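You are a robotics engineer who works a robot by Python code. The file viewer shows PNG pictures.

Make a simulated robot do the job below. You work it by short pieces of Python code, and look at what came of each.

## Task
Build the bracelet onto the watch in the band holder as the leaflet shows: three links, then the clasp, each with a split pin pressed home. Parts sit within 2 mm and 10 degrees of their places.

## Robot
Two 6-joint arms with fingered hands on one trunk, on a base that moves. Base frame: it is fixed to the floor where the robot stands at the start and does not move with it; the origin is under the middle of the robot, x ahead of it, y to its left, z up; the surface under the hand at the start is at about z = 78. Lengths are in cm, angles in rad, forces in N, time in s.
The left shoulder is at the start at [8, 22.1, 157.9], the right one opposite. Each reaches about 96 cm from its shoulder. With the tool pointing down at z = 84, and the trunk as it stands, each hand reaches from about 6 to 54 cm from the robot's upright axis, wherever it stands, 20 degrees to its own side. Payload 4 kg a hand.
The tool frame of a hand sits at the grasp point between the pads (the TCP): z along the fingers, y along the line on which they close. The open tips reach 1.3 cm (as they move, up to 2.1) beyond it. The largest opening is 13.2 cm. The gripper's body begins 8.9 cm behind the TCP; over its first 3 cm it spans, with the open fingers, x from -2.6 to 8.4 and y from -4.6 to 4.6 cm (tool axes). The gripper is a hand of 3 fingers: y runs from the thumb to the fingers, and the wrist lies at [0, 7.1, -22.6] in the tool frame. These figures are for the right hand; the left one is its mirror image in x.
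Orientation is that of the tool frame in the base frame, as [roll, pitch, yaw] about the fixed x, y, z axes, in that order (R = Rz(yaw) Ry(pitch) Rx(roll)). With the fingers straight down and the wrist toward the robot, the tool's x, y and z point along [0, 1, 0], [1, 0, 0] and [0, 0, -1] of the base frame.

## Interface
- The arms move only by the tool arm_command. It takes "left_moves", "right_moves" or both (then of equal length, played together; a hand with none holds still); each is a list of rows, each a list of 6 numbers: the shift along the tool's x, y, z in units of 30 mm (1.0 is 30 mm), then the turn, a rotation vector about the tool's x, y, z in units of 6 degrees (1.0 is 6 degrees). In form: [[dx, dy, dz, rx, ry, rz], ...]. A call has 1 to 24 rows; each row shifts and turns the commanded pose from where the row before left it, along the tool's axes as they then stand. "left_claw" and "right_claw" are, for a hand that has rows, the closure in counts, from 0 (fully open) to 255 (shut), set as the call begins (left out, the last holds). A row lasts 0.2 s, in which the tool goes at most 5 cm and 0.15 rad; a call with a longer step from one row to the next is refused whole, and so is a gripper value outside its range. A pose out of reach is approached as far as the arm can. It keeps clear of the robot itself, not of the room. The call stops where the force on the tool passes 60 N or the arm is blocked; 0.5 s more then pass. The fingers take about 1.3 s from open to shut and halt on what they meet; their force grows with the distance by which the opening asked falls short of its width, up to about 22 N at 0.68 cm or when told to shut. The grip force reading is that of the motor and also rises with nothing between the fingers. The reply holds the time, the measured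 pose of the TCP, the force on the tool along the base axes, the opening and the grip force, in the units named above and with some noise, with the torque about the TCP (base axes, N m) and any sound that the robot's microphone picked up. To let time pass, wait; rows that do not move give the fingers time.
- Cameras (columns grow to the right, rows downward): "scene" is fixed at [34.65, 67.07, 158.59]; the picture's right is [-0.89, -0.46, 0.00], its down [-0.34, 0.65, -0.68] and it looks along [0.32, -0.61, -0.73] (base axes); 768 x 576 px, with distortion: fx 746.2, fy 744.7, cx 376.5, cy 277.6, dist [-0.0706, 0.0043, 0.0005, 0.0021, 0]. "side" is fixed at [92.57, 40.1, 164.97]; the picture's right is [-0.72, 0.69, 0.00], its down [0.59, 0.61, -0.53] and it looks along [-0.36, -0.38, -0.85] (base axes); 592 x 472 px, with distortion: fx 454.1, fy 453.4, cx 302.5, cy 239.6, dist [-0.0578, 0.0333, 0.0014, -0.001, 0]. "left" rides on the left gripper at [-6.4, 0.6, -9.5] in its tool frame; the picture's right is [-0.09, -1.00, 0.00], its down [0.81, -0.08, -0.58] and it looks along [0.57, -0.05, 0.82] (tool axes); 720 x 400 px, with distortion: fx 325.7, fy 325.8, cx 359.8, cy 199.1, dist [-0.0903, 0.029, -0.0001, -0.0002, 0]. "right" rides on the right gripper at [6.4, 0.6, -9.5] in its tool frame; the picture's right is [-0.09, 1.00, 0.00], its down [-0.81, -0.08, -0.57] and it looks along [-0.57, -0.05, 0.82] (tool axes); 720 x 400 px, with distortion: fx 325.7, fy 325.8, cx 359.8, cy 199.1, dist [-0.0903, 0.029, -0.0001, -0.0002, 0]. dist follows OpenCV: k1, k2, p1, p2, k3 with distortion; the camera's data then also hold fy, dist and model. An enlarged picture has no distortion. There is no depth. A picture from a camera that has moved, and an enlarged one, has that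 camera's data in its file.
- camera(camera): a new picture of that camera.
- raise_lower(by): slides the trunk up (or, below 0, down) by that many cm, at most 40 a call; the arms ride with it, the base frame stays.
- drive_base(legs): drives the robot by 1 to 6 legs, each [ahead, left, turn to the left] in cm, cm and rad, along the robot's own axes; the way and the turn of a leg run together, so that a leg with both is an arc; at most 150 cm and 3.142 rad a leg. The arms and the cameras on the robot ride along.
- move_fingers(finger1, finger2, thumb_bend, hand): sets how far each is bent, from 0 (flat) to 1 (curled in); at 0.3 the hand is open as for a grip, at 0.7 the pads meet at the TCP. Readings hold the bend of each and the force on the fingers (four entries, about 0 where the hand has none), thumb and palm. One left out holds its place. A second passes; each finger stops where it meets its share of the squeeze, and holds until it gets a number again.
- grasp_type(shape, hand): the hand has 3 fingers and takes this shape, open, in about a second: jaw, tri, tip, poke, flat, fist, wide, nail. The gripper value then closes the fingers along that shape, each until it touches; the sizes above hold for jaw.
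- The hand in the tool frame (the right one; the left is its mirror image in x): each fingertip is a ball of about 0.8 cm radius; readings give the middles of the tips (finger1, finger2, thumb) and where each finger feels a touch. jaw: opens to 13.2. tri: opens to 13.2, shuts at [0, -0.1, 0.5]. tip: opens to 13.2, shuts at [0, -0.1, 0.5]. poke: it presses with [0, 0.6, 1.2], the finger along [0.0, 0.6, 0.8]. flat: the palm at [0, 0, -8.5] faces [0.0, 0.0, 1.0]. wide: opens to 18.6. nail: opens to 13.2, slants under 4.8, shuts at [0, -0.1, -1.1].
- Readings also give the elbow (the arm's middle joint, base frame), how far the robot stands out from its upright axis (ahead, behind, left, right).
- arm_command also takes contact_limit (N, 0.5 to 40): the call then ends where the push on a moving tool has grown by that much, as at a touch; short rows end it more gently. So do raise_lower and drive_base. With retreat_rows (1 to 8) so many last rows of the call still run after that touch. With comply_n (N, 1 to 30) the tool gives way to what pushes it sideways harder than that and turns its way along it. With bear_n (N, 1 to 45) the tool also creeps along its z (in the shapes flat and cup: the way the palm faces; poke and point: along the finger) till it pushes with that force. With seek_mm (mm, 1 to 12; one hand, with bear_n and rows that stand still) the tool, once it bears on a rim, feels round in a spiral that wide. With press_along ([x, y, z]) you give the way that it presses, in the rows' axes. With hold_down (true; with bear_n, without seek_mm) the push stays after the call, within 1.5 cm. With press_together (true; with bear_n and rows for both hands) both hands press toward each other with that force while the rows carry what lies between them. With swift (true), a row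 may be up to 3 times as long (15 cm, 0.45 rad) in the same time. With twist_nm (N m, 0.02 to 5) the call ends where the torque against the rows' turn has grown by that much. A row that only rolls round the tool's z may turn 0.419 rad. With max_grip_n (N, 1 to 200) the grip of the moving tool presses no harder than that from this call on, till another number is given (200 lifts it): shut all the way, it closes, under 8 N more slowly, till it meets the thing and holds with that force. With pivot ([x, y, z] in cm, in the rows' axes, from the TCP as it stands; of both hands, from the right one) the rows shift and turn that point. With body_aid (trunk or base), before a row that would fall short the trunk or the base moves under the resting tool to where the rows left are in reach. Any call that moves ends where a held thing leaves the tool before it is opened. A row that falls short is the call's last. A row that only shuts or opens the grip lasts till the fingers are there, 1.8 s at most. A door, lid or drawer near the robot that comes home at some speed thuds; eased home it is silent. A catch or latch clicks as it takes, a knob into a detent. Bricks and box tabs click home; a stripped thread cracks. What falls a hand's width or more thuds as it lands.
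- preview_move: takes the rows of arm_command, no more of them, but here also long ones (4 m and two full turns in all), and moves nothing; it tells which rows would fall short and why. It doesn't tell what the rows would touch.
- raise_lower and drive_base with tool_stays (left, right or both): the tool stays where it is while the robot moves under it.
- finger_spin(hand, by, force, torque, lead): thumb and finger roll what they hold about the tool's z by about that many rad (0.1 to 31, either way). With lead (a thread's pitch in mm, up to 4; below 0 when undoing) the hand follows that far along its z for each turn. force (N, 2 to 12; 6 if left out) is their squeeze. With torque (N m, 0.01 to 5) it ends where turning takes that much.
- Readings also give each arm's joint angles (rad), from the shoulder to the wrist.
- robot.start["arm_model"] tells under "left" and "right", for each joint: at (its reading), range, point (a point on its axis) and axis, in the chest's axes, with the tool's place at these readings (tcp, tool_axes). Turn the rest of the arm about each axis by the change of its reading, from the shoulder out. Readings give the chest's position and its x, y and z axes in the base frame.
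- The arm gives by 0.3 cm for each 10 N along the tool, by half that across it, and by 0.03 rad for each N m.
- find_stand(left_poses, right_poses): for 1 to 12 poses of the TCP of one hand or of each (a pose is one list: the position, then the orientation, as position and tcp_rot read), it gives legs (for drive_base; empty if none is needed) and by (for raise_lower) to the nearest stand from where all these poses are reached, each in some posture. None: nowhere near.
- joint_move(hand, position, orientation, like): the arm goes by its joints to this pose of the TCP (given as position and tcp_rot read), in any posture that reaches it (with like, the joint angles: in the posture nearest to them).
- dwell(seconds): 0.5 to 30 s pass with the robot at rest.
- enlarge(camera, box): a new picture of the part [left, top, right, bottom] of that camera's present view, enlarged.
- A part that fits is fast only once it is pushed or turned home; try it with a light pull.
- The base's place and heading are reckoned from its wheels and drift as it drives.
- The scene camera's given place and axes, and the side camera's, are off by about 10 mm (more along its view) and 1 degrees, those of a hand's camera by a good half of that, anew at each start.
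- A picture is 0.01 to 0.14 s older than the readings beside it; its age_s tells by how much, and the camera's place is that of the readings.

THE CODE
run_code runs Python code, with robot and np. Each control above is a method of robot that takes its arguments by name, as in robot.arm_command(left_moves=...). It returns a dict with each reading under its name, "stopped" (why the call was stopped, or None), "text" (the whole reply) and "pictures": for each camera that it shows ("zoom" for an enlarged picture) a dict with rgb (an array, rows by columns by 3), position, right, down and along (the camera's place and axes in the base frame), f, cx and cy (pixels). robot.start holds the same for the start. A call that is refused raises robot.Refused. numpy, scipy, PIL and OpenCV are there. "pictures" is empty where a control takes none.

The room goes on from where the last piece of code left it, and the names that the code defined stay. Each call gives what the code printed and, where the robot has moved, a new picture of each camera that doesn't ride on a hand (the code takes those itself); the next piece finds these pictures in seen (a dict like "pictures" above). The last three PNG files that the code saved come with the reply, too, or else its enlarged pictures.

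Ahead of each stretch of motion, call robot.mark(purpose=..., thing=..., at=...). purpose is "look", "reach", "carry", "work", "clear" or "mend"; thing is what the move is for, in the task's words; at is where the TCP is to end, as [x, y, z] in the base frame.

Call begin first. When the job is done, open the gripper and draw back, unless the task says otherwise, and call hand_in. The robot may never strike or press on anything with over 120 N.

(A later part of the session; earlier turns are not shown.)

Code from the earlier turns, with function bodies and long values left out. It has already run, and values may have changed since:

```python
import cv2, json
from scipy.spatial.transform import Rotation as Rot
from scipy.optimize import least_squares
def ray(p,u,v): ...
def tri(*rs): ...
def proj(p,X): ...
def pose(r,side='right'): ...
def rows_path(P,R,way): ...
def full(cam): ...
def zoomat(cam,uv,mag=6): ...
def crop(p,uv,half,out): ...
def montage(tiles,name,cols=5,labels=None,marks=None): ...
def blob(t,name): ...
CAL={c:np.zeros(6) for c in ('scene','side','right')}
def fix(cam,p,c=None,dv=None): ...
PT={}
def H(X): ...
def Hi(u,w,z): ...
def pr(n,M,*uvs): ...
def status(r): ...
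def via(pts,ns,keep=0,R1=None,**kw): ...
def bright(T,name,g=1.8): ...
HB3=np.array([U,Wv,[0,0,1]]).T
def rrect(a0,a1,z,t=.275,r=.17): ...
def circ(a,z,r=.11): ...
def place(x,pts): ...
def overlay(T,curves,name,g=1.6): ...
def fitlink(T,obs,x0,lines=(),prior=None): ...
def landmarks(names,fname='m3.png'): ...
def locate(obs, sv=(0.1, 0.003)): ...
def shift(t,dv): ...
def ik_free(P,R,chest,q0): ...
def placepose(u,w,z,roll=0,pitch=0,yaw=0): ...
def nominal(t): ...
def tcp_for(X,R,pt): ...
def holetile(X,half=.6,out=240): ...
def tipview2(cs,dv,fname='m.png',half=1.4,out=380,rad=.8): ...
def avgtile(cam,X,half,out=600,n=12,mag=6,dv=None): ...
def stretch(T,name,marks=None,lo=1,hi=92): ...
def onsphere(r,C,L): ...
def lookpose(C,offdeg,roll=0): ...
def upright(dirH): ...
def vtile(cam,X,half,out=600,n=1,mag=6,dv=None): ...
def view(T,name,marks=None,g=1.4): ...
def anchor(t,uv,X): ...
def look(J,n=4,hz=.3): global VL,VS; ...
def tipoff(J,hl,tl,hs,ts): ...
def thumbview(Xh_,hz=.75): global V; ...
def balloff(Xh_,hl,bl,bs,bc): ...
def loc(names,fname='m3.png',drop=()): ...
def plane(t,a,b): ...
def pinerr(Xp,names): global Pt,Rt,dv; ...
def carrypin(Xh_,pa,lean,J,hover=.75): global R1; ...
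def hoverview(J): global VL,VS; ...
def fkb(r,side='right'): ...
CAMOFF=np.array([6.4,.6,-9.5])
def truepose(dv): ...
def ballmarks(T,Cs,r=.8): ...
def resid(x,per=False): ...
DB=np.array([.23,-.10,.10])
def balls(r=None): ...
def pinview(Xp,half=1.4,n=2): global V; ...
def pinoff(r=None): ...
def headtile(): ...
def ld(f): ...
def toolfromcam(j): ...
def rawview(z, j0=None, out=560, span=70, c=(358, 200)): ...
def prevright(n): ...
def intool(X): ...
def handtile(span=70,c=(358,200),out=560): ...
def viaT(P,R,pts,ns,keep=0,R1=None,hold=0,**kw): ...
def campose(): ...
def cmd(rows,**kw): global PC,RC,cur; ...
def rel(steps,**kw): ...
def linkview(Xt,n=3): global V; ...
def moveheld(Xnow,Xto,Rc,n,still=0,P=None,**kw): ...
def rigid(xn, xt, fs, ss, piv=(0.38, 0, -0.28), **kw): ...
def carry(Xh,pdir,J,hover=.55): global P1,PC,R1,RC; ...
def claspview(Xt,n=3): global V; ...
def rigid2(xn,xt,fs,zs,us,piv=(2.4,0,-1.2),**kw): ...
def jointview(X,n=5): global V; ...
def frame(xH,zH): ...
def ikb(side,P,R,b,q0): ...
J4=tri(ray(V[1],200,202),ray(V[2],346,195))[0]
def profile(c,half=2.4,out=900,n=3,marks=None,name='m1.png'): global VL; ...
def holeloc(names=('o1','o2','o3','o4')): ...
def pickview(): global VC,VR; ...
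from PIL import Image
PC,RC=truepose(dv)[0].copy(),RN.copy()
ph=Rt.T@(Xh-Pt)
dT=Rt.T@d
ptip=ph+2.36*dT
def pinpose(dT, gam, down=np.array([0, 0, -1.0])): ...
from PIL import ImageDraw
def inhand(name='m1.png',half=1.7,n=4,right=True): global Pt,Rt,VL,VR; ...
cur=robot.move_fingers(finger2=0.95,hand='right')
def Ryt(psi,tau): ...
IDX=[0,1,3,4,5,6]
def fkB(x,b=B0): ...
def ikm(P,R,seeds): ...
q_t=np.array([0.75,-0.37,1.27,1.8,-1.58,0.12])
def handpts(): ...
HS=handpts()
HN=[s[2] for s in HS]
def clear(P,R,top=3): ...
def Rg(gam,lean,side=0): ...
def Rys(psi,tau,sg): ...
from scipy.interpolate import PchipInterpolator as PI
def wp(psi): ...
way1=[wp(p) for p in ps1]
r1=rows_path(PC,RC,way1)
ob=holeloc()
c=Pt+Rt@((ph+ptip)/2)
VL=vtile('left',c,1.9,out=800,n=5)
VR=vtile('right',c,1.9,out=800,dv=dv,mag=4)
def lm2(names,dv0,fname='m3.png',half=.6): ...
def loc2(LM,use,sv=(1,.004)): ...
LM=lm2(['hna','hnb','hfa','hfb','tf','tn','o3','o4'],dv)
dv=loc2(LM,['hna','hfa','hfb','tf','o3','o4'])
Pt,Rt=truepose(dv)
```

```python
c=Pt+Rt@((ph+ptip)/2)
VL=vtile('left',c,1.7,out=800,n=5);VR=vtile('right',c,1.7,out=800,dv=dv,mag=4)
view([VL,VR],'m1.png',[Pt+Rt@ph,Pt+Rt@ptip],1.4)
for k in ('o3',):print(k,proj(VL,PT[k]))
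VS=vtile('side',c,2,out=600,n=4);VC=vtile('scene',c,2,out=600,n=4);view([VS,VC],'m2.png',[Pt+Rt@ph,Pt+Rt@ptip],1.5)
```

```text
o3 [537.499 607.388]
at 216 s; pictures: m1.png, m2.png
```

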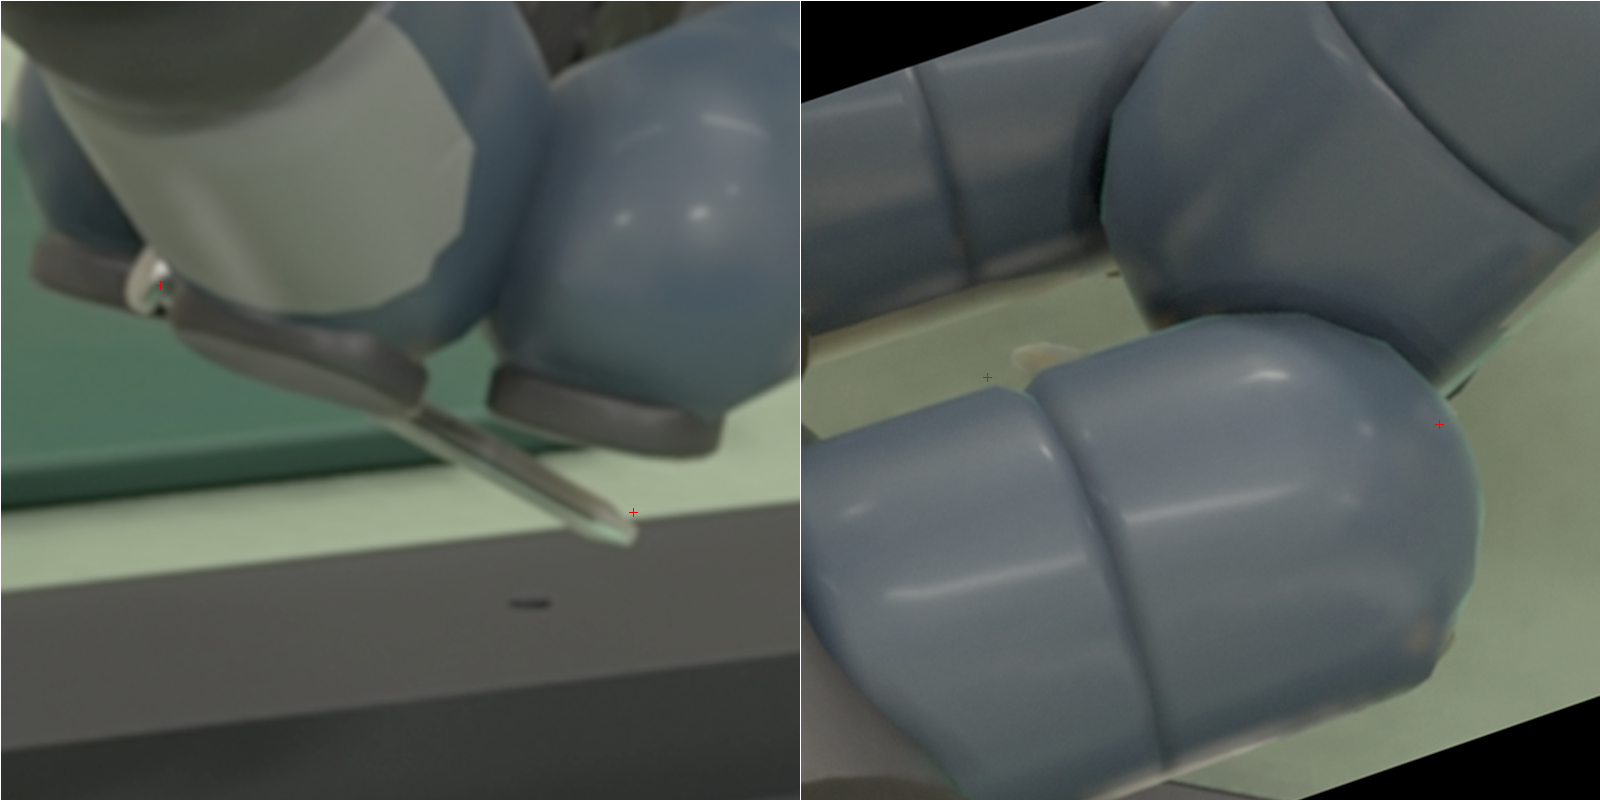

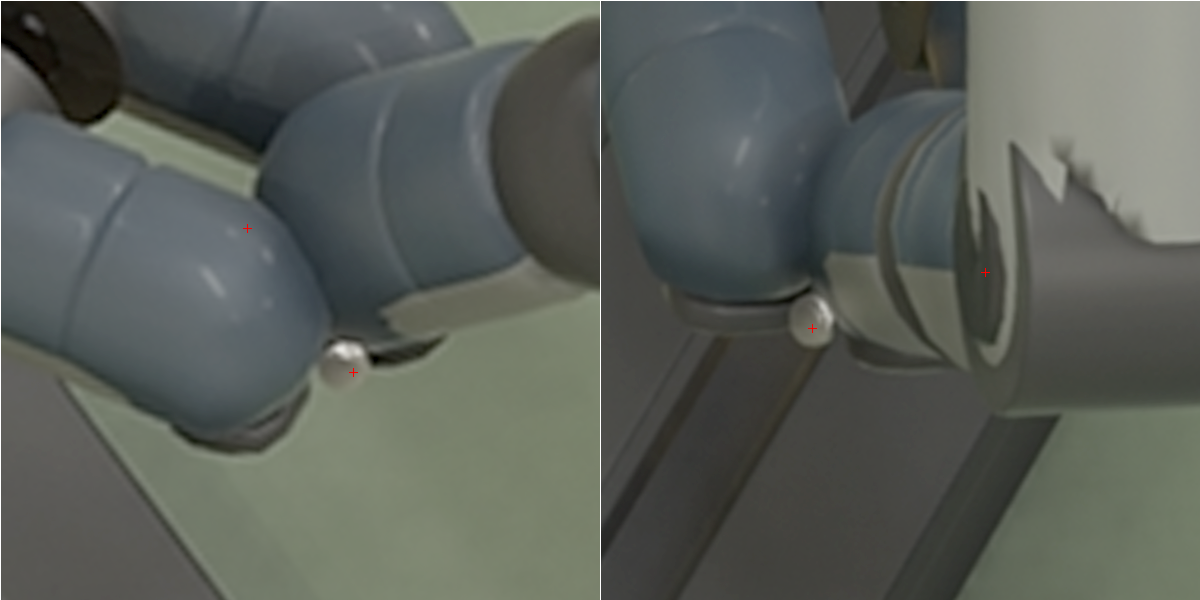

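```python
La=anchor(VL,(530,603),PT['o3'])
Xt,e=tri(ray(La,631,536),ray(VR,215,357));print('tip',H(Xt),e,'tool',intool(Xt))
Xh,e=tri(ray(La,152,282),ray(VS,343,364),ray(VC,211,321));print('head',H(Xh),e,'tool',intool(Xh))
print(np.linalg.norm(Xh-Xt))
dT2=Rt.T@(Xt-Xh)/np.linalg.norm(Xt-Xh);print(dT2,dT,np.degrees(np.arccos(dT2@dT)))
```

```text
tip [11.226  8.399 82.138] [np.float64(0.004911456298254116), np.float64(0.004911456298255065)] tool [-0.989  0.825  0.099]
head [ 9.318  9.037 83.337] [np.float64(0.04217486607793065), np.float64(0.03658348248785166), np.float64(0.007436532297275878)] tool [ 0.739 -0.522 -0.727]
2.3423532918395957
[-0.738  0.575  0.353] [-0.684  0.661  0.309] 6.369060386533567
at 216 s; pictures: none, as the robot has not moved
```

```python
keep=[i for i,n in enumerate(HN) if n[0]!='n']
HS=[HS[i] for i in keep]
for x0,nm in ((1.17,'n1'),(-1.22,'n2')):
    for a in np.linspace(0,2*np.pi,16,endpoint=False):
        S_=np.array([x0+.37*np.cos(a),.17+.37*np.sin(a),-.35+.08*np.sin(a)*-1])
        HS.append((S_+DB,.1,nm))
HP=np.array([s[0] for s in HS]);HR=np.array([s[1] for s in HS]);HN=[s[2] for s in HS]
# check the model against the left view
im=Image.fromarray(np.clip(VL['rgb']*1.3,0,255).astype(np.uint8));dr=ImageDraw.Draw(im)
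for p,r,n in HS:
    if n[0]=='n' or (n[-1]=='0' and np.linalg.norm(p-DB-[p[0]-DB[0],0,-1.3])<.55):
        X=Pt+Rt@p;u_,v_=proj(La,X);rr=r*La['f']/((X-La['position'])@La['along']);dr.ellipse([u_-rr,v_-rr,u_+rr,v_+rr],outline=(255,0,0))
im.save('m1.png')
ph=Rt.T@(Xh-Pt);ptip=Rt.T@(Xt-Pt);dT_old=dT.copy();dT=dT2.copy()
for gam in (57,65,72,80):
    for lean in (0,5,10,25):
        R=Rg(gam,lean);P=tcp_for(J4,R,ptip);print(gam,lean,clear(P,R,4),ikb('right',P,R,(7.94,5.7,.205,8),q_t)[0],ikb('right',P,R,(7.94,5.7,.205,0),q_t)[0][1])
```

```text
57 0 [(0.05, 'lips', 'f2_1'), (0.07, 'wall', 'f2_0'), (0.07, 'wall', 'f2_1'), (0.16, 'lips', 'f2_2')] [0.81, -0.1, 0.76, 1.55, -1.71, -0.17] -0.32
57 5 [(0.09, 'wall', 'f2_0'), (0.09, 'wall', 'f2_1'), (0.29, 'wall', 'n2'), (0.41, 'lips', 'f2_1')] [0.78, -0.17, 0.92, 1.54, -1.63, -0.03] -0.35
57 10 [(0.1, 'wall', 'f2_0'), (0.1, 'wall', 'f2_1'), (0.3, 'wall', 'n2'), (0.64, 'lips', 'f2_0')] [0.75, -0.21, 1.05, 1.51, -1.56, 0.09] -0.37
57 25 [(0.18, 'wall', 'f2_0'), (0.18, 'wall', 'f2_1'), (0.34, 'wall', 'n2'), (1.06, 'wall', 'f1_0')] [0.62, -0.29, 1.32, 1.37, -1.37, 0.45] -0.4
65 0 [(0.16, 'lips', 'f2_1'), (0.27, 'lips', 'f2_0'), (0.27, 'wall', 'n2'), (0.28, 'wall', 'f2_0')] [0.75, -0.18, 0.83, 1.71, -1.59, -0.18] -0.39
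65 5 [(0.28, 'wall', 'n2'), (0.29, 'wall', 'f2_0'), (0.37, 'wall', 'f2_1'), (0.43, 'lips', 'f2_1')] [0.72, -0.24, 0.98, 1.68, -1.5, -0.05] -0.42
65 10 [(0.29, 'wall', 'n2'), (0.3, 'wall', 'f2_0'), (0.38, 'wall', 'f2_1'), (0.64, 'lips', 'f2_0')] [0.69, -0.28, 1.1, 1.64, -1.42, 0.07] -0.44
65 25 [(0.33, 'wall', 'n2'), (0.38, 'wall', 'f2_0'), (0.43, 'wall', 'f2_1'), (1.0, 'wall', 'f1_0')] [0.56, -0.35, 1.35, 1.47, -1.2, 0.46] -0.46
72 0 [(0.2, 'lips', 'f2_1'), (0.26, 'wall', 'n2'), (0.27, 'lips', 'f2_0'), (0.35, 'wall', 'f2_0')] [0.65, -0.23, 0.88, 1.89, -1.46, -0.22] -0.44
72 5 [(0.27, 'wall', 'n2'), (0.36, 'wall', 'f2_0'), (0.45, 'lips', 'f2_1'), (0.46, 'lips', 'f2_0')] [0.62, -0.29, 1.02, 1.85, -1.36, -0.1] -0.47
72 10 [(0.28, 'wall', 'n2'), (0.37, 'wall', 'f2_0'), (0.6, 'wall', 'f2_1'), (0.64, 'lips', 'f2_0')] [0.59, -0.33, 1.13, 1.8, -1.26, 0.03] -0.49
72 25 [(0.31, 'wall', 'n2'), (0.42, 'wall', 'f2_0'), (0.63, 'wall', 'f2_1'), (0.99, 'wall', 'f1_0')] [0.47, -0.39, 1.38, 1.58, -1.03, 0.45] -0.51
80 0 [(0.22, 'wall', 'n2'), (0.27, 'lips', 'f2_0'), (0.27, 'lips', 'f2_1'), (0.34, 'wall', 'f2_0')] [0.45, -0.28, 0.91, 2.19, -1.29, -0.33] -0.49
80 5 [(0.23, 'wall', 'n2'), (0.35, 'wall', 'f2_0'), (0.46, 'lips', 'f2_0'), (0.46, 'lips', 'f2_1')] [0.43, -0.34, 1.05, 2.14, -1.16, -0.21] -0.52
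80 10 [(0.23, 'wall', 'n2'), (0.36, 'wall', 'f2_0'), (0.64, 'lips', 'f2_0'), (0.64, 'lips', 'f2_1')] [0.41, -0.37, 1.16, 2.08, -1.05, -0.08] -0.54
80 25 [(0.25, 'wall', 'n2'), (0.4, 'wall', 'f2_0'), (0.84, 'wall', 'f2_1'), (0.99, 'wall', 'f1_0')] [0.34, -0.43, 1.4, 1.77, -0.8, 0.4] -0.55
at 216 s; pictures: m1.png
```

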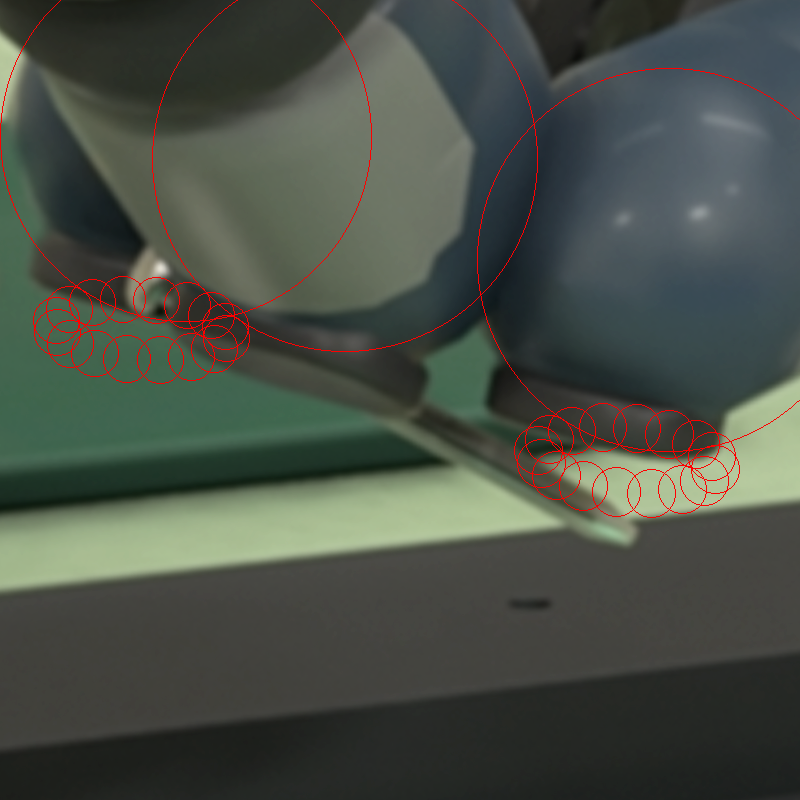

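```python
cur=robot.raise_lower(by=6,tool_stays='both');status(cur)
print(cur['right_joint angles'],cur['left_position'],cur['left_tcp_rot'])
LM=lm2(['hna','hfa','hfb','tf','o3','o4'],dv);dv=loc2(LM,['hna','hfa','hfb','tf','o3','o4'])
Pt,Rt=truepose(dv);print(H(Pt),Rot.from_matrix(RC.T@pose(cur)[1]).as_rotvec())
c=Pt+Rt@((ph+ptip)/2)
VL=vtile('left',c,1.7,out=800,n=5);VR=vtile('right',c,1.7,out=800,dv=dv,mag=4)
view([VL,VR],'m1.png',[Pt+Rt@ph,Pt+Rt@ptip],1.4);print(proj(VL,PT['o3']))
```

```text
t 217.7 H [ 9.69   8.593 82.44 ] rot err [ 0.205 -0.062 -2.164] F [-0.3, -0.6, -0.7] w 0.0 grip 0.0 stopped None
  tips [[1.14, 0.34, -1.24], [-1.24, 0.25, -1.2], [0.06, -0.5, -1.38]] bend [0.77, 0.77, 0.61] ff [0.0, 0.0, 0.0, 0.0, 0.0, 0.0] chest z 151.52
[0.278, 0.173, 0.0, 1.173, 0.716, -1.77, 0.883] [41.37, 5.08, 86.4] [1.86, 0.082, 0.702]
dv (u,w,z) [ 0.68  -0.001 -0.175] rot [-0.001  0.004 -0.003] res [-0.   0.   0.1  0.2  0.2 -0.1 -0.8  0.2  0.1 -0.2  0.5 -0.1]
[10.247  8.532 82.404] [ 0.002 -0.001  0.   ]
[525.401 564.146]
at 218 s; pictures: scene, side, m3.png, m1.png
```

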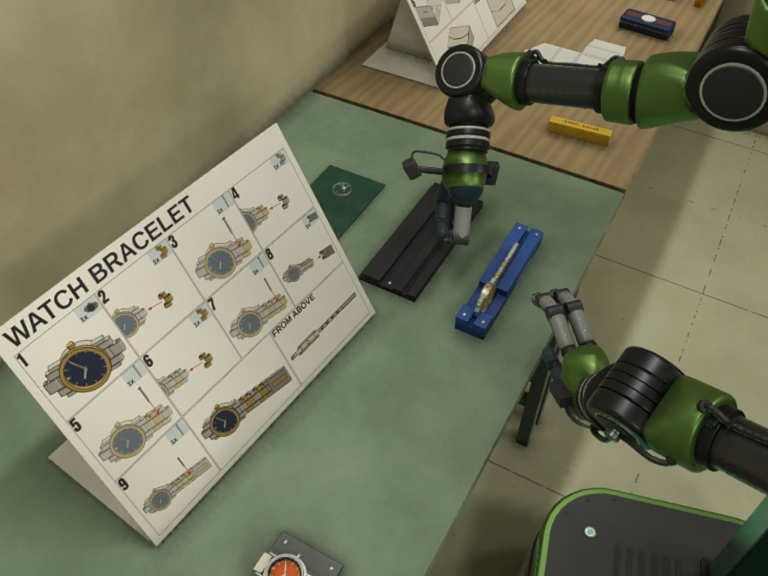

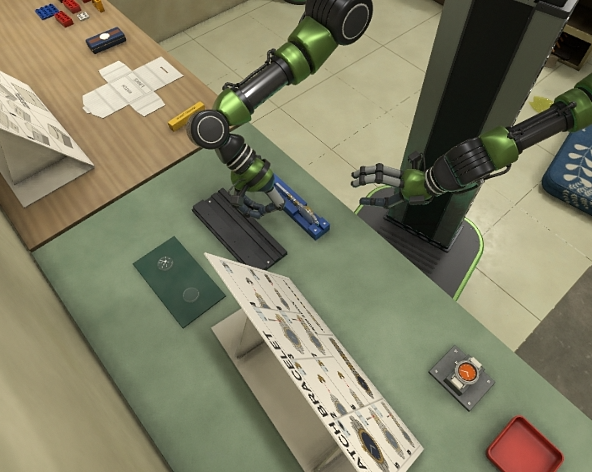

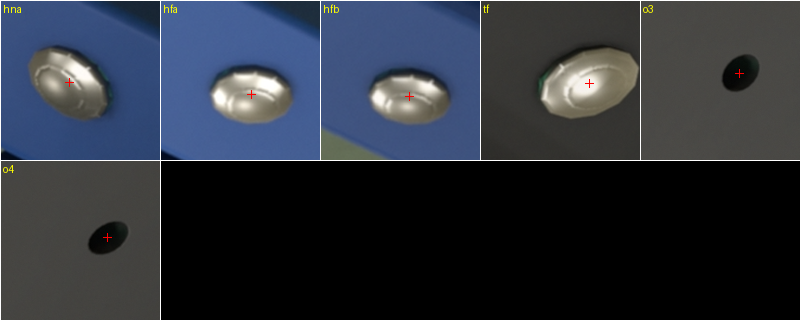

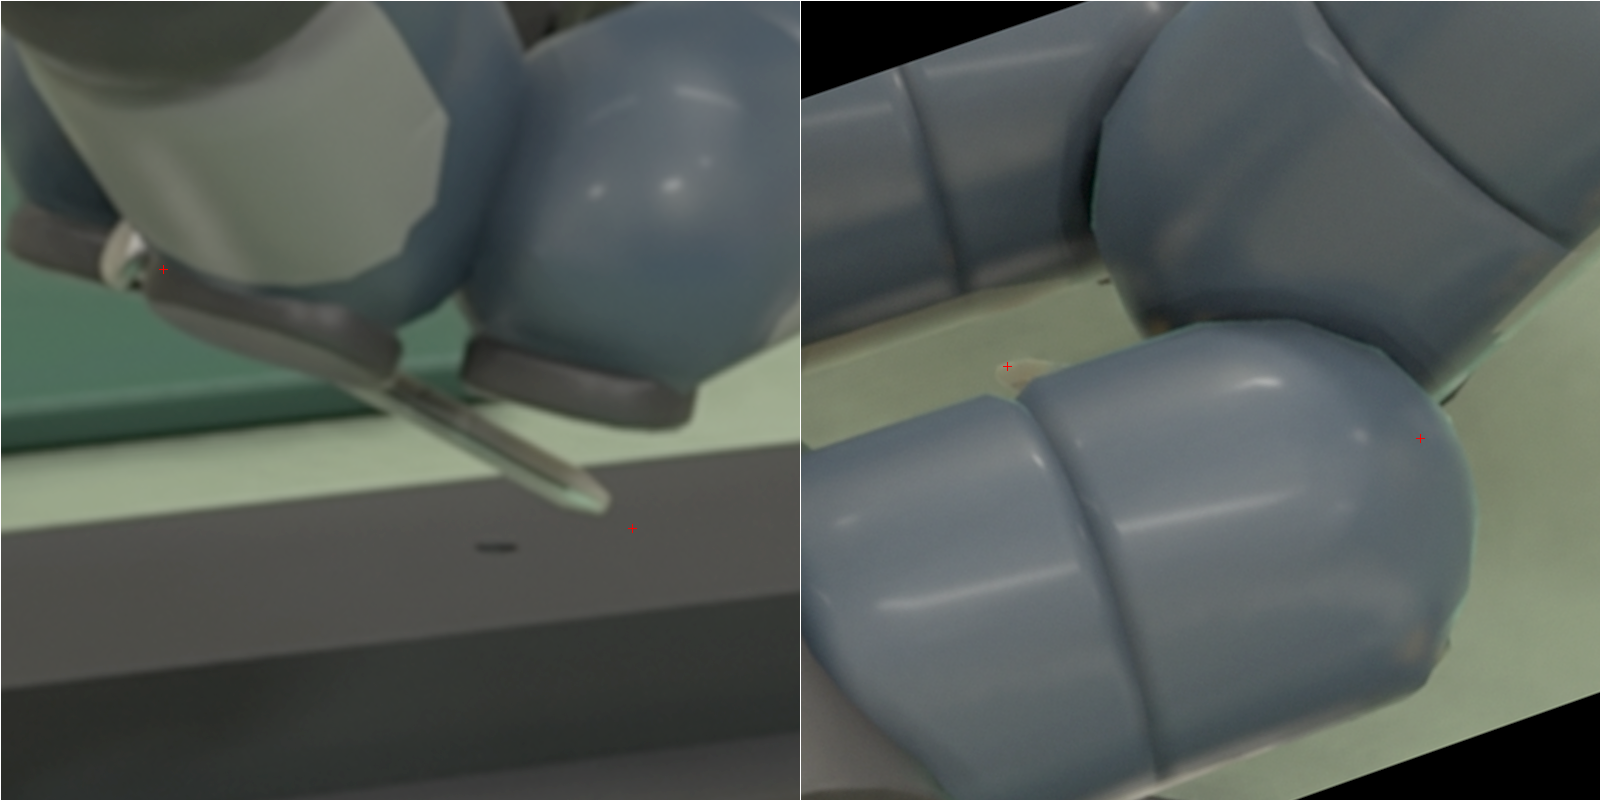

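```python
B0=(7.94,5.7,.205,5.8)
pr_=ptip-DB
PC=Pt+Rt@DB
s=least_squares(lambda x:Rot.from_matrix(Rg(*x)@RC.T).as_rotvec(),[10,60,0]);g0=s.x;print(g0,s.cost)
T0=H(PC+RC@pr_);print(T0)
g1=np.array([63,25,0.])
st=np.array([1.5,3.5,5.5,6.5,6.5,6.5,6,5.5,4.5,3.5,2.5,1.5,.7]);ss=np.cumsum(st)/st.sum()
JH=H(J4)
pp=PI([0,.3,.6,.85,1],np.array([T0,[11.15,5.6,82.9],[11.05,2.6,83.35],[11,.6,83.2],JH+[0,0,.65]]))
way=[]
for s_ in ss:
    g=g0+(g1-g0)*np.array([s_,s_**1.25,s_]);R=Rg(*g);way.append((tcp_for(Hi(*pp(s_)),R,pr_),R))
q=np.array(cur['right_joint angles'])[IDX]
for P,R in way:
    qq,e,el=ikm(P,R,[q]);q=np.array(qq);print(H(P).round(1),qq,e,clear(P-R@DB,R,1))
r2=rows_path(PC,RC,way);print([round(float(np.linalg.norm(r[3:])*np.radians(6)),3) for r in r2])
Rf=Rg(66,3)
t=robot.preview_move(right_moves=rows_path(PC,RC,way+[(tcp_for(J4-[0,0,.4],Rf,pr_),Rf)]))['text'];print(t)
if t.startswith('every row'):
    robot.mark(purpose='mend',thing='fallen split pin, carried to the clasp',at=[float(v) for v in way[-1][0]])
    cmd(r2);print(cur['right_joint angles'],Rot.from_matrix(RC.T@pose(cur)[1]).as_rotvec())
    c=J4+[0,0,1.1]
    VL=vtile('left',c,2,out=700,n=4);VS=vtile('side',c,2,out=700,n=4);view([VL,VS],'m1.png',[J4],1.5)
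    Image.fromarray(np.asarray(full('right')['rgb']).astype(np.uint8)).save('m2.png')
```

```text
[17.626 59.39   1.062] 1.0219397994203668e-13
[11.225  8.325 82.026]
[10.   8.5 82.5] [0.28, 0.18, 1.15, 0.73, -1.75, 0.89] 0.0 [(2.93, 'tray', 'n2')]
[10.   7.9 82.7] [0.3, 0.14, 1.2, 0.76, -1.73, 0.91] 0.0 [(3.23, 'tray', 'n2')]
[10.1  7.1 83.1] [0.33, 0.08, 1.28, 0.82, -1.7, 0.94] 0.0 [(3.72, 'tray', 'n2')]
[10.1  6.1 83.4] [0.37, 0.0, 1.36, 0.89, -1.65, 0.95] 0.0 [(3.72, 'lips', 'n2')]
[10.2  4.9 83.7] [0.41, -0.07, 1.43, 0.96, -1.59, 0.94] 0.0 [(3.28, 'lips', 'n2')]
[10.2  3.8 84. ] [0.45, -0.15, 1.48, 1.03, -1.52, 0.91] 0.0 [(2.52, 'wall', 'n2')]
[10.3  2.8 84.1] [0.49, -0.22, 1.51, 1.11, -1.46, 0.86] 0.0 [(1.8, 'wall', 'f2_0')]
[10.4  1.9 84.1] [0.52, -0.28, 1.53, 1.19, -1.4, 0.79] 0.0 [(1.35, 'wall', 'f2_0')]
[10.4  1.4 84.1] [0.54, -0.32, 1.53, 1.26, -1.34, 0.72] 0.0 [(1.16, 'wall', 'f2_0')]
[10.5  1.1 83.9] [0.56, -0.35, 1.51, 1.32, -1.3, 0.66] 0.0 [(0.99, 'wall', 'f2_0')]
[10.5  0.9 83.8] [0.56, -0.37, 1.5, 1.37, -1.28, 0.6] 0.0 [(0.85, 'wall', 'f2_0')]
[10.6  0.8 83.6] [0.57, -0.37, 1.49, 1.4, -1.26, 0.57] 0.0 [(0.78, 'wall', 'f2_0')]
[10.6  0.7 83.6] [0.57, -0.38, 1.48, 1.41, -1.25, 0.55] 0.0 [(0.76, 'wall', 'f2_0')]
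[0.023, 0.057, 0.094, 0.115, 0.119, 0.122, 0.115, 0.107, 0.089, 0.069, 0.05, 0.03, 0.014]
every row is in reach
right fingertips at the last pose, as now bent (base frame): [[51.5, -9.1, 84.2], [50.2, -8.0, 82.5], [50.7, -7.9, 83.8]]
t 220.9 H [10.324  0.523 83.77 ] rot err [ 0.82   0.176 -1.306] F [-0.3, -0.2, 0.5] w 0.0 grip 0.1 stopped None
  tips [[1.14, 0.34, -1.24], [-1.24, 0.25, -1.2], [0.06, -0.5, -1.38]] bend [0.77, 0.77, 0.61] ff [0.1, 0.0, 0.1, 0.0, 0.0, 0.0] chest z 151.41
  commanded [10.565  0.713 83.571] cam-derived [10.072  0.393 83.737]
[0.576, -0.393, 0.0, 1.504, 1.414, -1.265, 0.555] [ 0.006 -0.001  0.002]
at 221 s; pictures: scene, side, m1.png, m2.png
```

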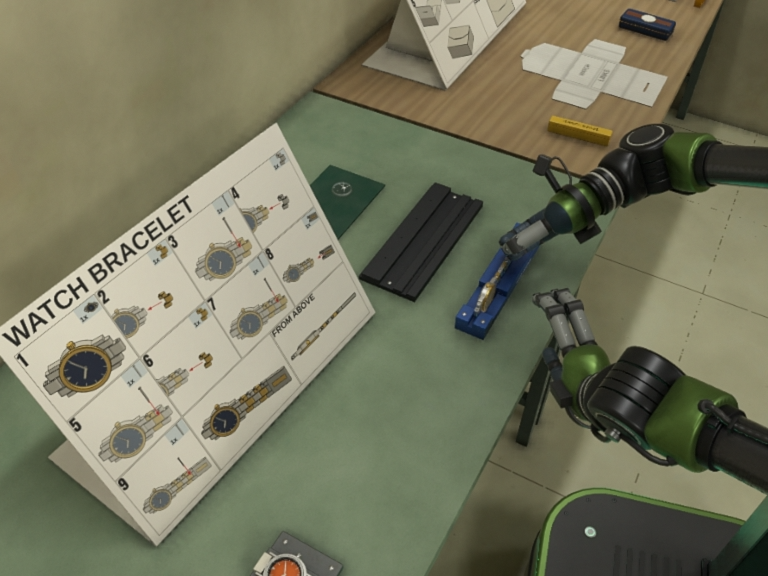

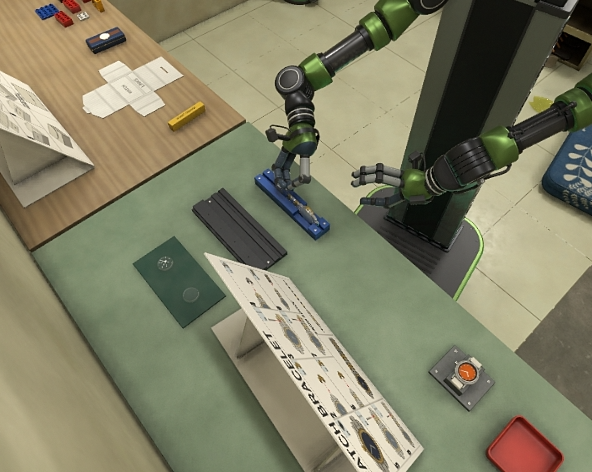

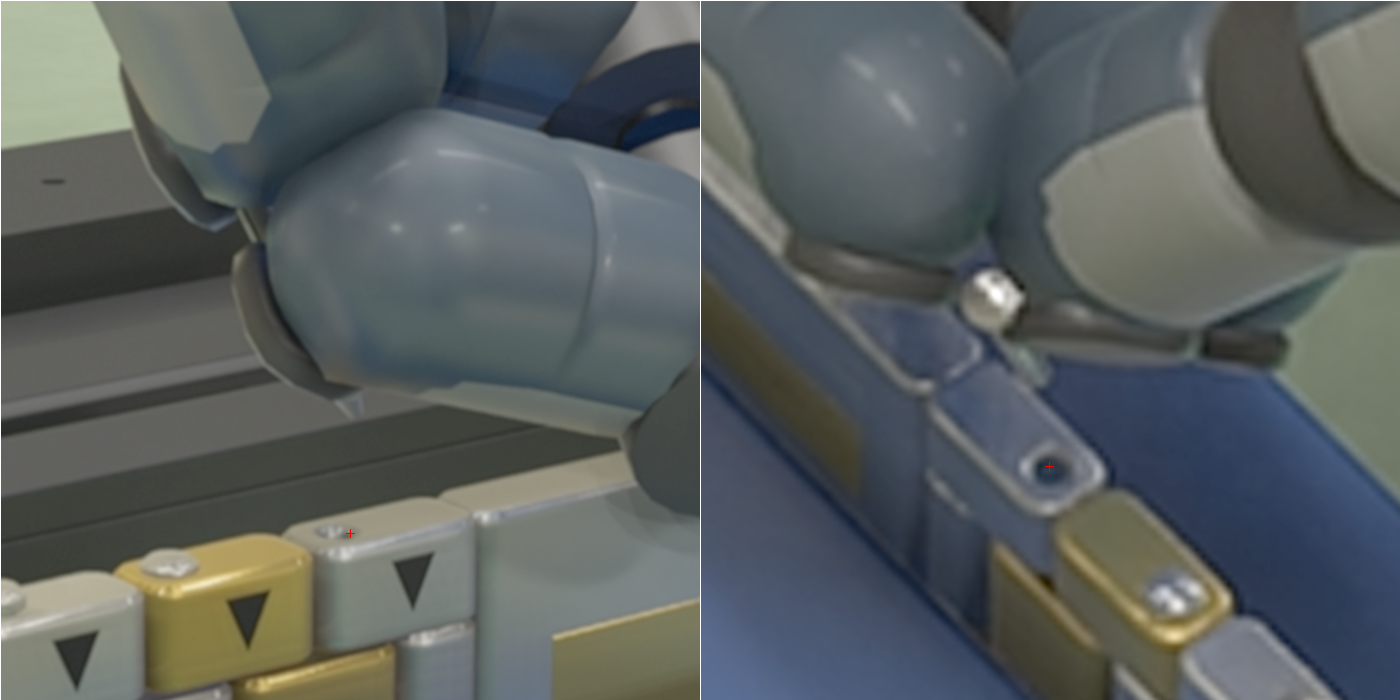

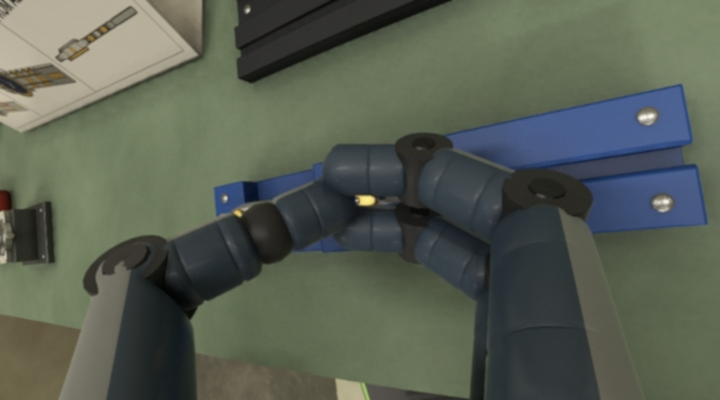

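```python
def tipviews(zc=.5,half=1.1,n=5):
    global VL,VS,VC,VR
    c=J4+[0,0,zc]
    VL=vtile('left',c,half,out=700,n=n);VS=vtile('side',c+[0,0,.5],half*1.2,out=700,n=n+3);view([VL,VS],'m1.png',None,1.5)
    VC=vtile('scene',c+[0,0,.5],1.6,out=700,n=n);VR=vtile('right',c,half,out=700,dv=dv,mag=6,n=1);view([VC,VR],'m2.png',None,1.5)
LM=lm2(['hna','hfa','hfb','tn'],dv);dv=loc2(LM,['hna','hfa','hfb','tn'])
Pt,Rt=truepose(dv);print(H(Pt+Rt@DB),'pred tip',H(Pt+Rt@ptip),'head',H(Pt+Rt@ph))
tipviews()
```

```text
dv (u,w,z) [ 0.474 -0.024 -0.141] rot [ 0.     0.001 -0.003] res [-0.  -0.1  0.1  0.2 -0.  -0.1]
[10.486  0.632 83.701] pred tip [10.903 -0.107 82.727] head [10.469  0.775 84.853]
at 221 s; pictures: m3.png, m1.png, m2.png
```

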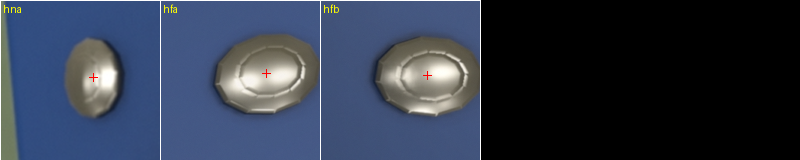

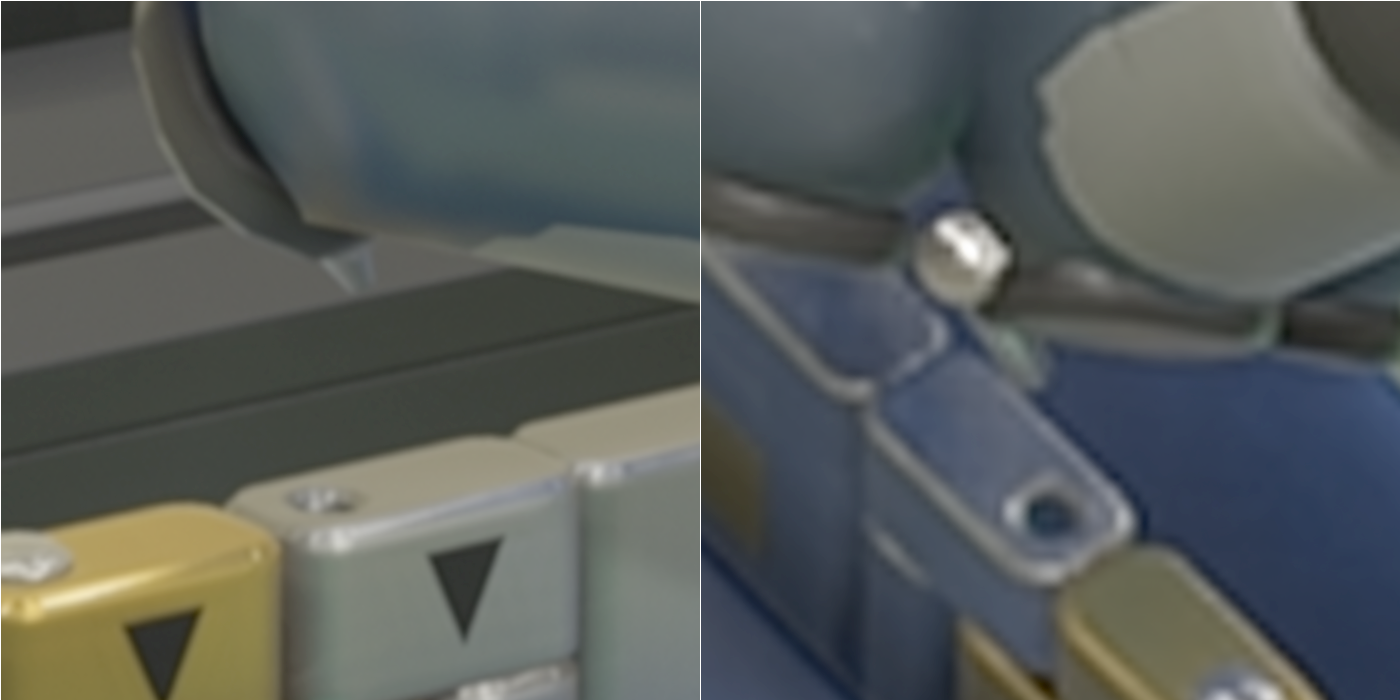

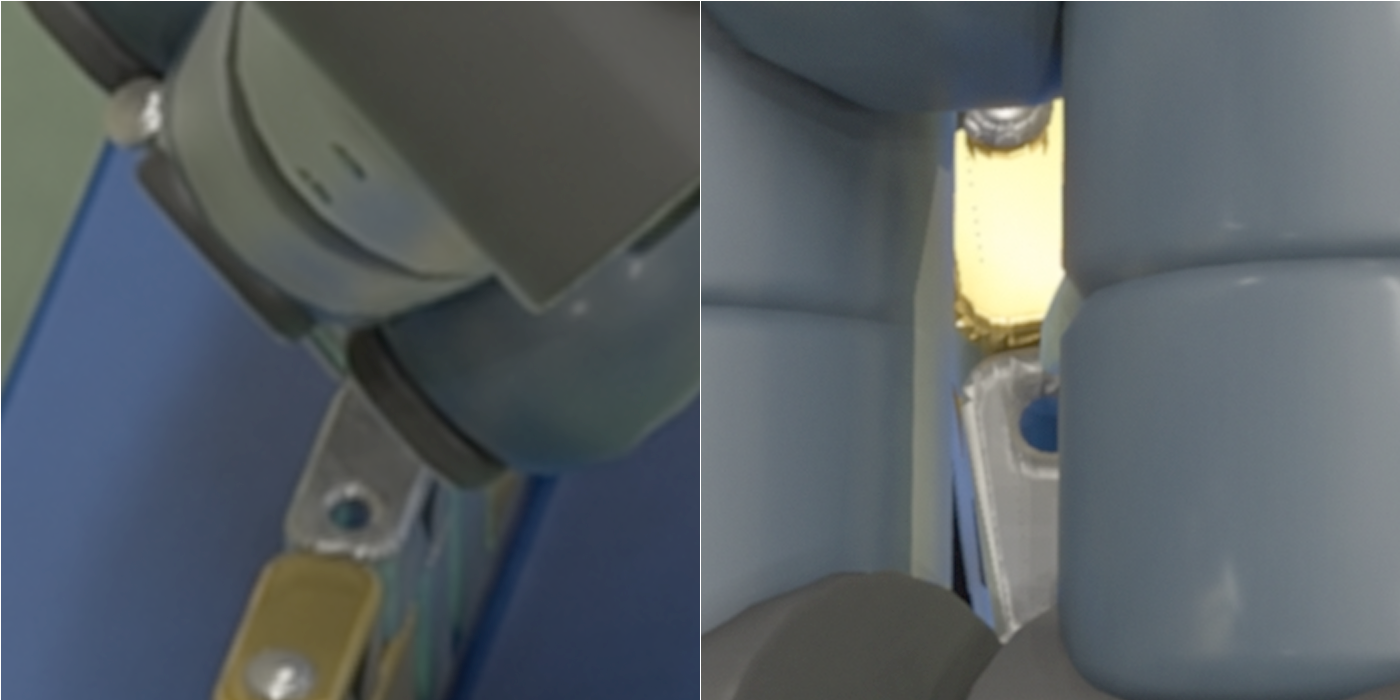

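```python
La=anchor(VL,(324,499),J4);Sa=anchor(VS,(345,513),J4);Ca=anchor(VC,(348,508),J4);Ra=anchor(VR,(349,422),J4)
print('right pred hole',proj(VR,J4),'cam',H(VR['position']))
Xt,e=tri(ray(La,362,287),ray(Sa,333,382));print('tip L+S',H(Xt)-JH,e)
Xt,e=tri(ray(La,362,287),ray(Sa,333,382),ray(Ra,354,370));print('tip L+S+R',H(Xt)-JH,e,intool(Xt))
Xh,e=tri(ray(Sa,263,260),ray(Ca,137,113));print('head',H(Xh)-JH,e,intool(Xh),np.linalg.norm(Xh-Xt))
d_=(Xt-Xh)/np.linalg.norm(Xt-Xh);print(HB3.T@d_,Rt.T@d_,dT)
```

```text
right pred hole [350.    417.214] cam [16.322 -0.784 93.504]
tip L+S [ 0.118 -0.033  0.681] [np.float64(0.0074301890020883835), np.float64(0.0074301890020958385)]
tip L+S+R [ 0.128 -0.019  0.675] [np.float64(0.007781438342205588), np.float64(0.01927955874225781), np.float64(0.017775644129060013)] [-0.934  1.061  0.14 ]
head [-0.565  0.831  2.802] [np.float64(0.0029631277764986426), np.float64(0.00296312777650544)] [ 0.694 -0.518 -0.624] 2.3933623940315014
[ 0.29  -0.355 -0.889] [-0.68   0.66   0.319] [-0.738  0.575  0.353]
at 221 s; pictures: none, as the robot has not moved
```

```python
def aim(Xt,Xh,target,gam,lean,side=0,n=4,go=True,**kw):
    """Xt,Xh measured; move so the tip ends at target with the pin at lean"""
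    global dT,PC,ptip,ph,pr_
    Pt,Rt=truepose(dv);PC=Pt+Rt@DB
    ptip=Rt.T@(Xt-Pt);ph=Rt.T@(Xh-Pt);dT=(ptip-ph)/np.linalg.norm(ptip-ph);pr_=RC.T@(Xt-PC)
    g0=least_squares(lambda x:Rot.from_matrix(Rg(*x)@RC.T).as_rotvec(),[60,20,0]).x;g1=np.array([gam,lean,side],float);print('from',g0,'to',g1)
    ss=(1-np.cos(np.pi*np.arange(1,n+1)/n))/2;way=[]
    for s_ in ss:
        R=Rg(*(g0+(g1-g0)*s_));T=Xt+(target-Xt)*np.array([min(1,s_*1.4),min(1,s_*1.4),s_]);way.append((T-R@pr_,R))
    P,R=way[-1];print(clear(P-R@DB,R,3));rows=rows_path(PC,RC,way)
    t=robot.preview_move(right_moves=rows)['text'].split('\n')[0];print(t)
    if go and t.startswith('every'): cmd(rows,**kw)
robot.mark(purpose='mend',thing='fallen split pin, into the hole of the clasp',at=[float(v) for v in PC-[0,0,.9]])
Xt=J4+HB3@np.array([.123,-.026,.678])
aim(Xt,Xh,J4+[0,0,.2],63.5,20,n=5)
LM=lm2(['hna','hfa','hfb','tn'],dv,half=.7);dv=loc2(LM,['hna','hfa','hfb','tn'])
Pt,Rt=truepose(dv);print(H(Pt+Rt@DB),'pred tip',H(Pt+Rt@ptip)-JH,'head',H(Pt+Rt@ph)-JH)
tipviews(.3)
```

```text
from [58.693 27.311 -4.196] to [63.5 20.   0. ]
[(0.54, 'wall', 'f2_0'), (0.57, 'wall', 'f2_1'), (0.61, 'wall', 'n2')]
every row is in reach
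t 222.4 H [10.255  0.49  83.48 ] rot err [ 0.941  0.165 -1.181] F [0.4, 0.3, 0.6] w 0.0 grip 0.0 stopped None
  tips [[1.14, 0.34, -1.24], [-1.24, 0.25, -1.2], [0.06, -0.5, -1.38]] bend [0.77, 0.77, 0.61] ff [0.0, 0.1, 0.0, 0.0, 0.0, 0.0] chest z 151.41
  commanded [10.558  0.614 83.34 ] cam-derived [10.311  0.503 83.5  ]
dv (u,w,z) [ 0.375  0.118 -0.135] rot [-0.019  0.007 -0.008] res [-1.5 -0.4  0.8  1.2 -0.3 -1.3  1.   0.5]
[10.617  0.743 83.488] pred tip [0.062 0.104 0.363] head [-0.294  0.881  2.596]
at 222 s; pictures: scene, side, m3.png, m1.png, m2.png
```

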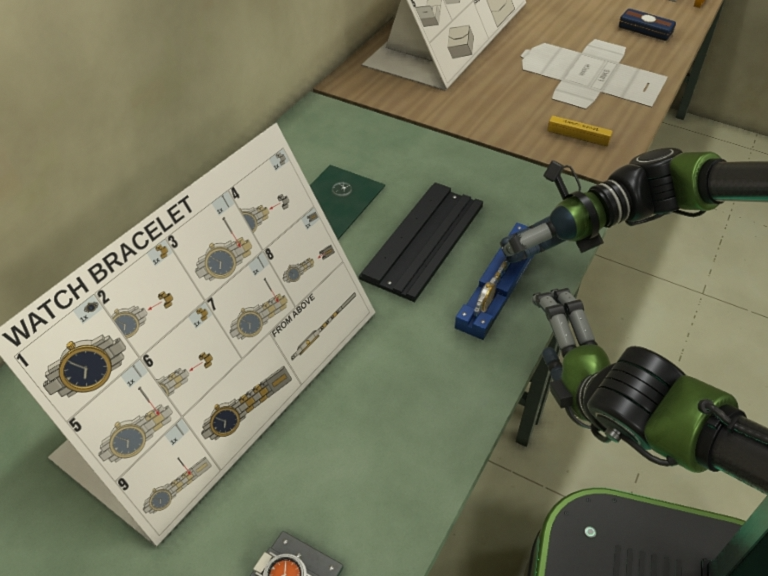

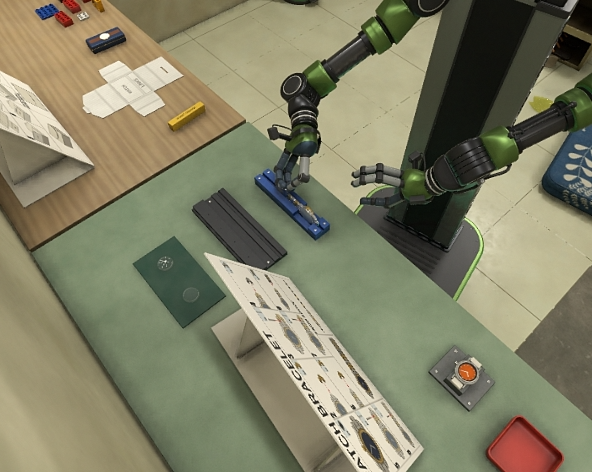

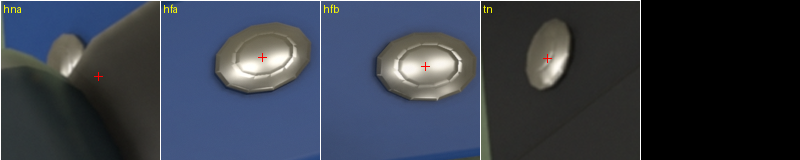

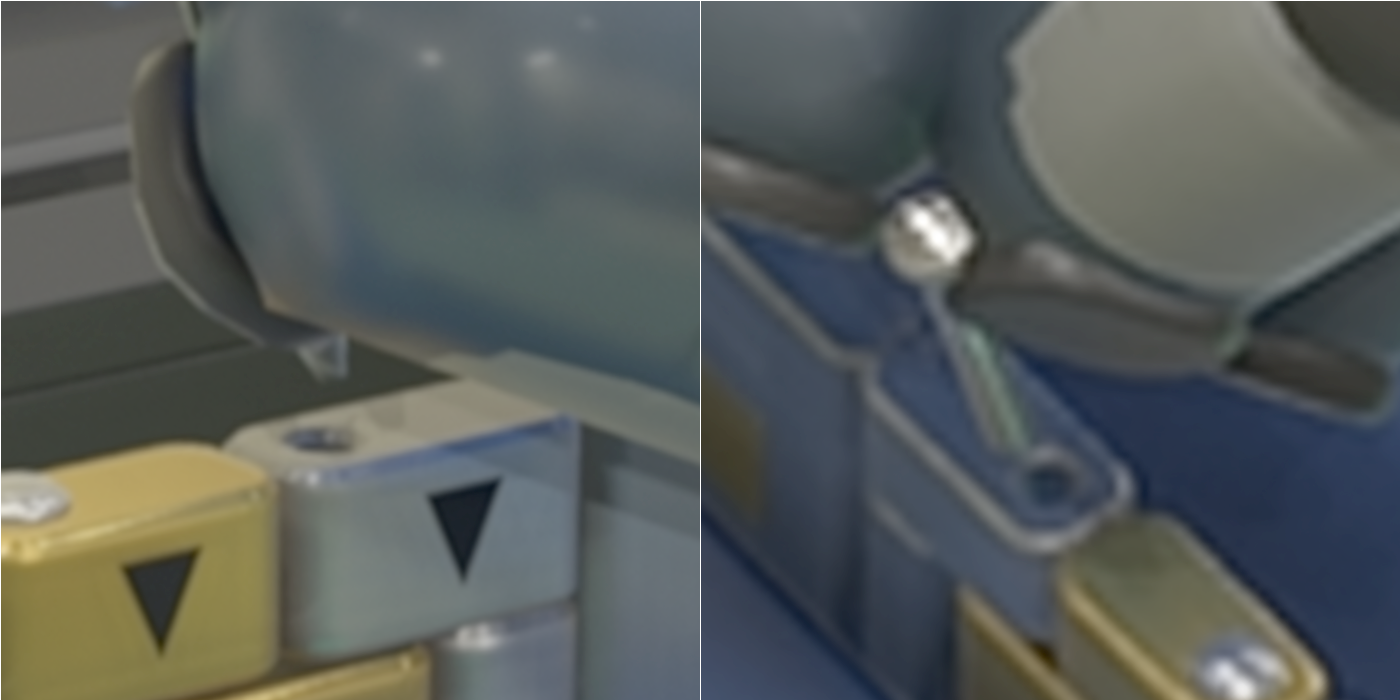

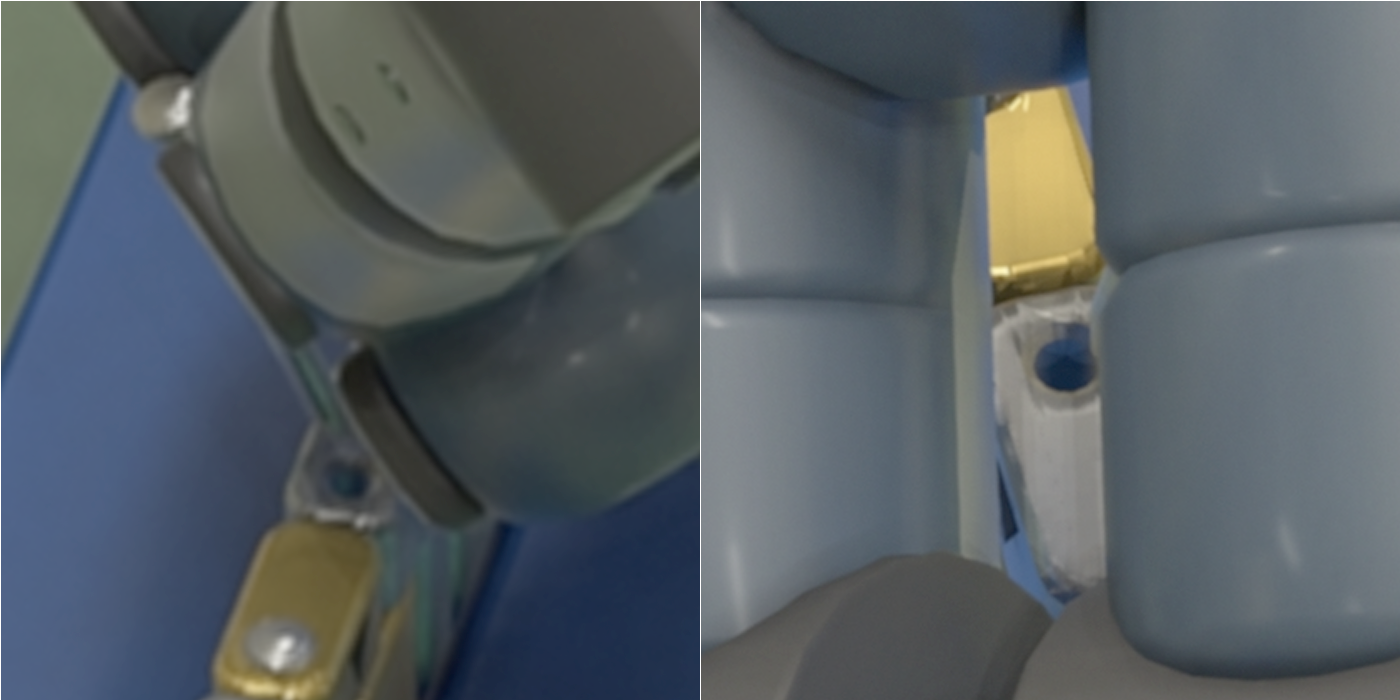

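```python
dv=loc2(LM,['hfa','hfb','tn']);Pt,Rt=truepose(dv);print('pred tip',H(Pt+Rt@ptip)-JH,'head',H(Pt+Rt@ph)-JH)
La=anchor(VL,(320,438),J4);Sa=anchor(VS,(345,484),J4);Ca=anchor(VC,(346,479),J4);Ra=anchor(VR,(366,363),J4)
Xt,e=tri(ray(La,331,378),ray(Sa,321,456));print('tip L+S',H(Xt)-JH,e,intool(Xt),'scene',proj(Ca,Xt),'right',proj(Ra,Xt))
Xh,e=tri(ray(Sa,229,238),ray(Ca,163,107));print('head',H(Xh)-JH,e,intool(Xh),np.linalg.norm(Xh-Xt))
d_=(Xt-Xh)/np.linalg.norm(Xt-Xh);print(HB3.T@d_,Rt.T@d_,dT)
c=J4+[0,0,.2];A=vtile('side',c,.7,out=600,n=12);B=vtile('scene',c,.7,out=600,n=12)
A2=anchor(A,proj(A,J4)+(np.array([345,484])-proj(VS,J4))*A['f']/VS['f'],J4);B2=anchor(B,proj(B,J4)+(np.array([346,479])-proj(VC,J4))*B['f']/VC['f'],J4)
view([A2,B2],'m1.png',[J4,Xt],1.7)
```

```text
dv (u,w,z) [ 0.344 -0.104 -0.359] rot [ 0.001  0.001 -0.004] res [-0.1  0.1  0.  -0.   0.  -0.1]
pred tip [0.09  0.063 0.137] head [-0.283  0.794  2.383]
tip L+S [0.077 0.058 0.162] [np.float64(0.011314185146945925), np.float64(0.011314185146932386)] [-0.934  1.031  0.122] scene [338.3   440.223] right [390.062 351.378]
head [-0.291  0.776  2.427] [np.float64(0.0032231909754573238), np.float64(0.0032231909754521907)] [ 0.703 -0.547 -0.661] 2.405038204542753
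[ 0.153 -0.298 -0.942] [-0.681  0.656  0.326] [-0.683  0.658  0.318]
at 222 s; pictures: m1.png
```

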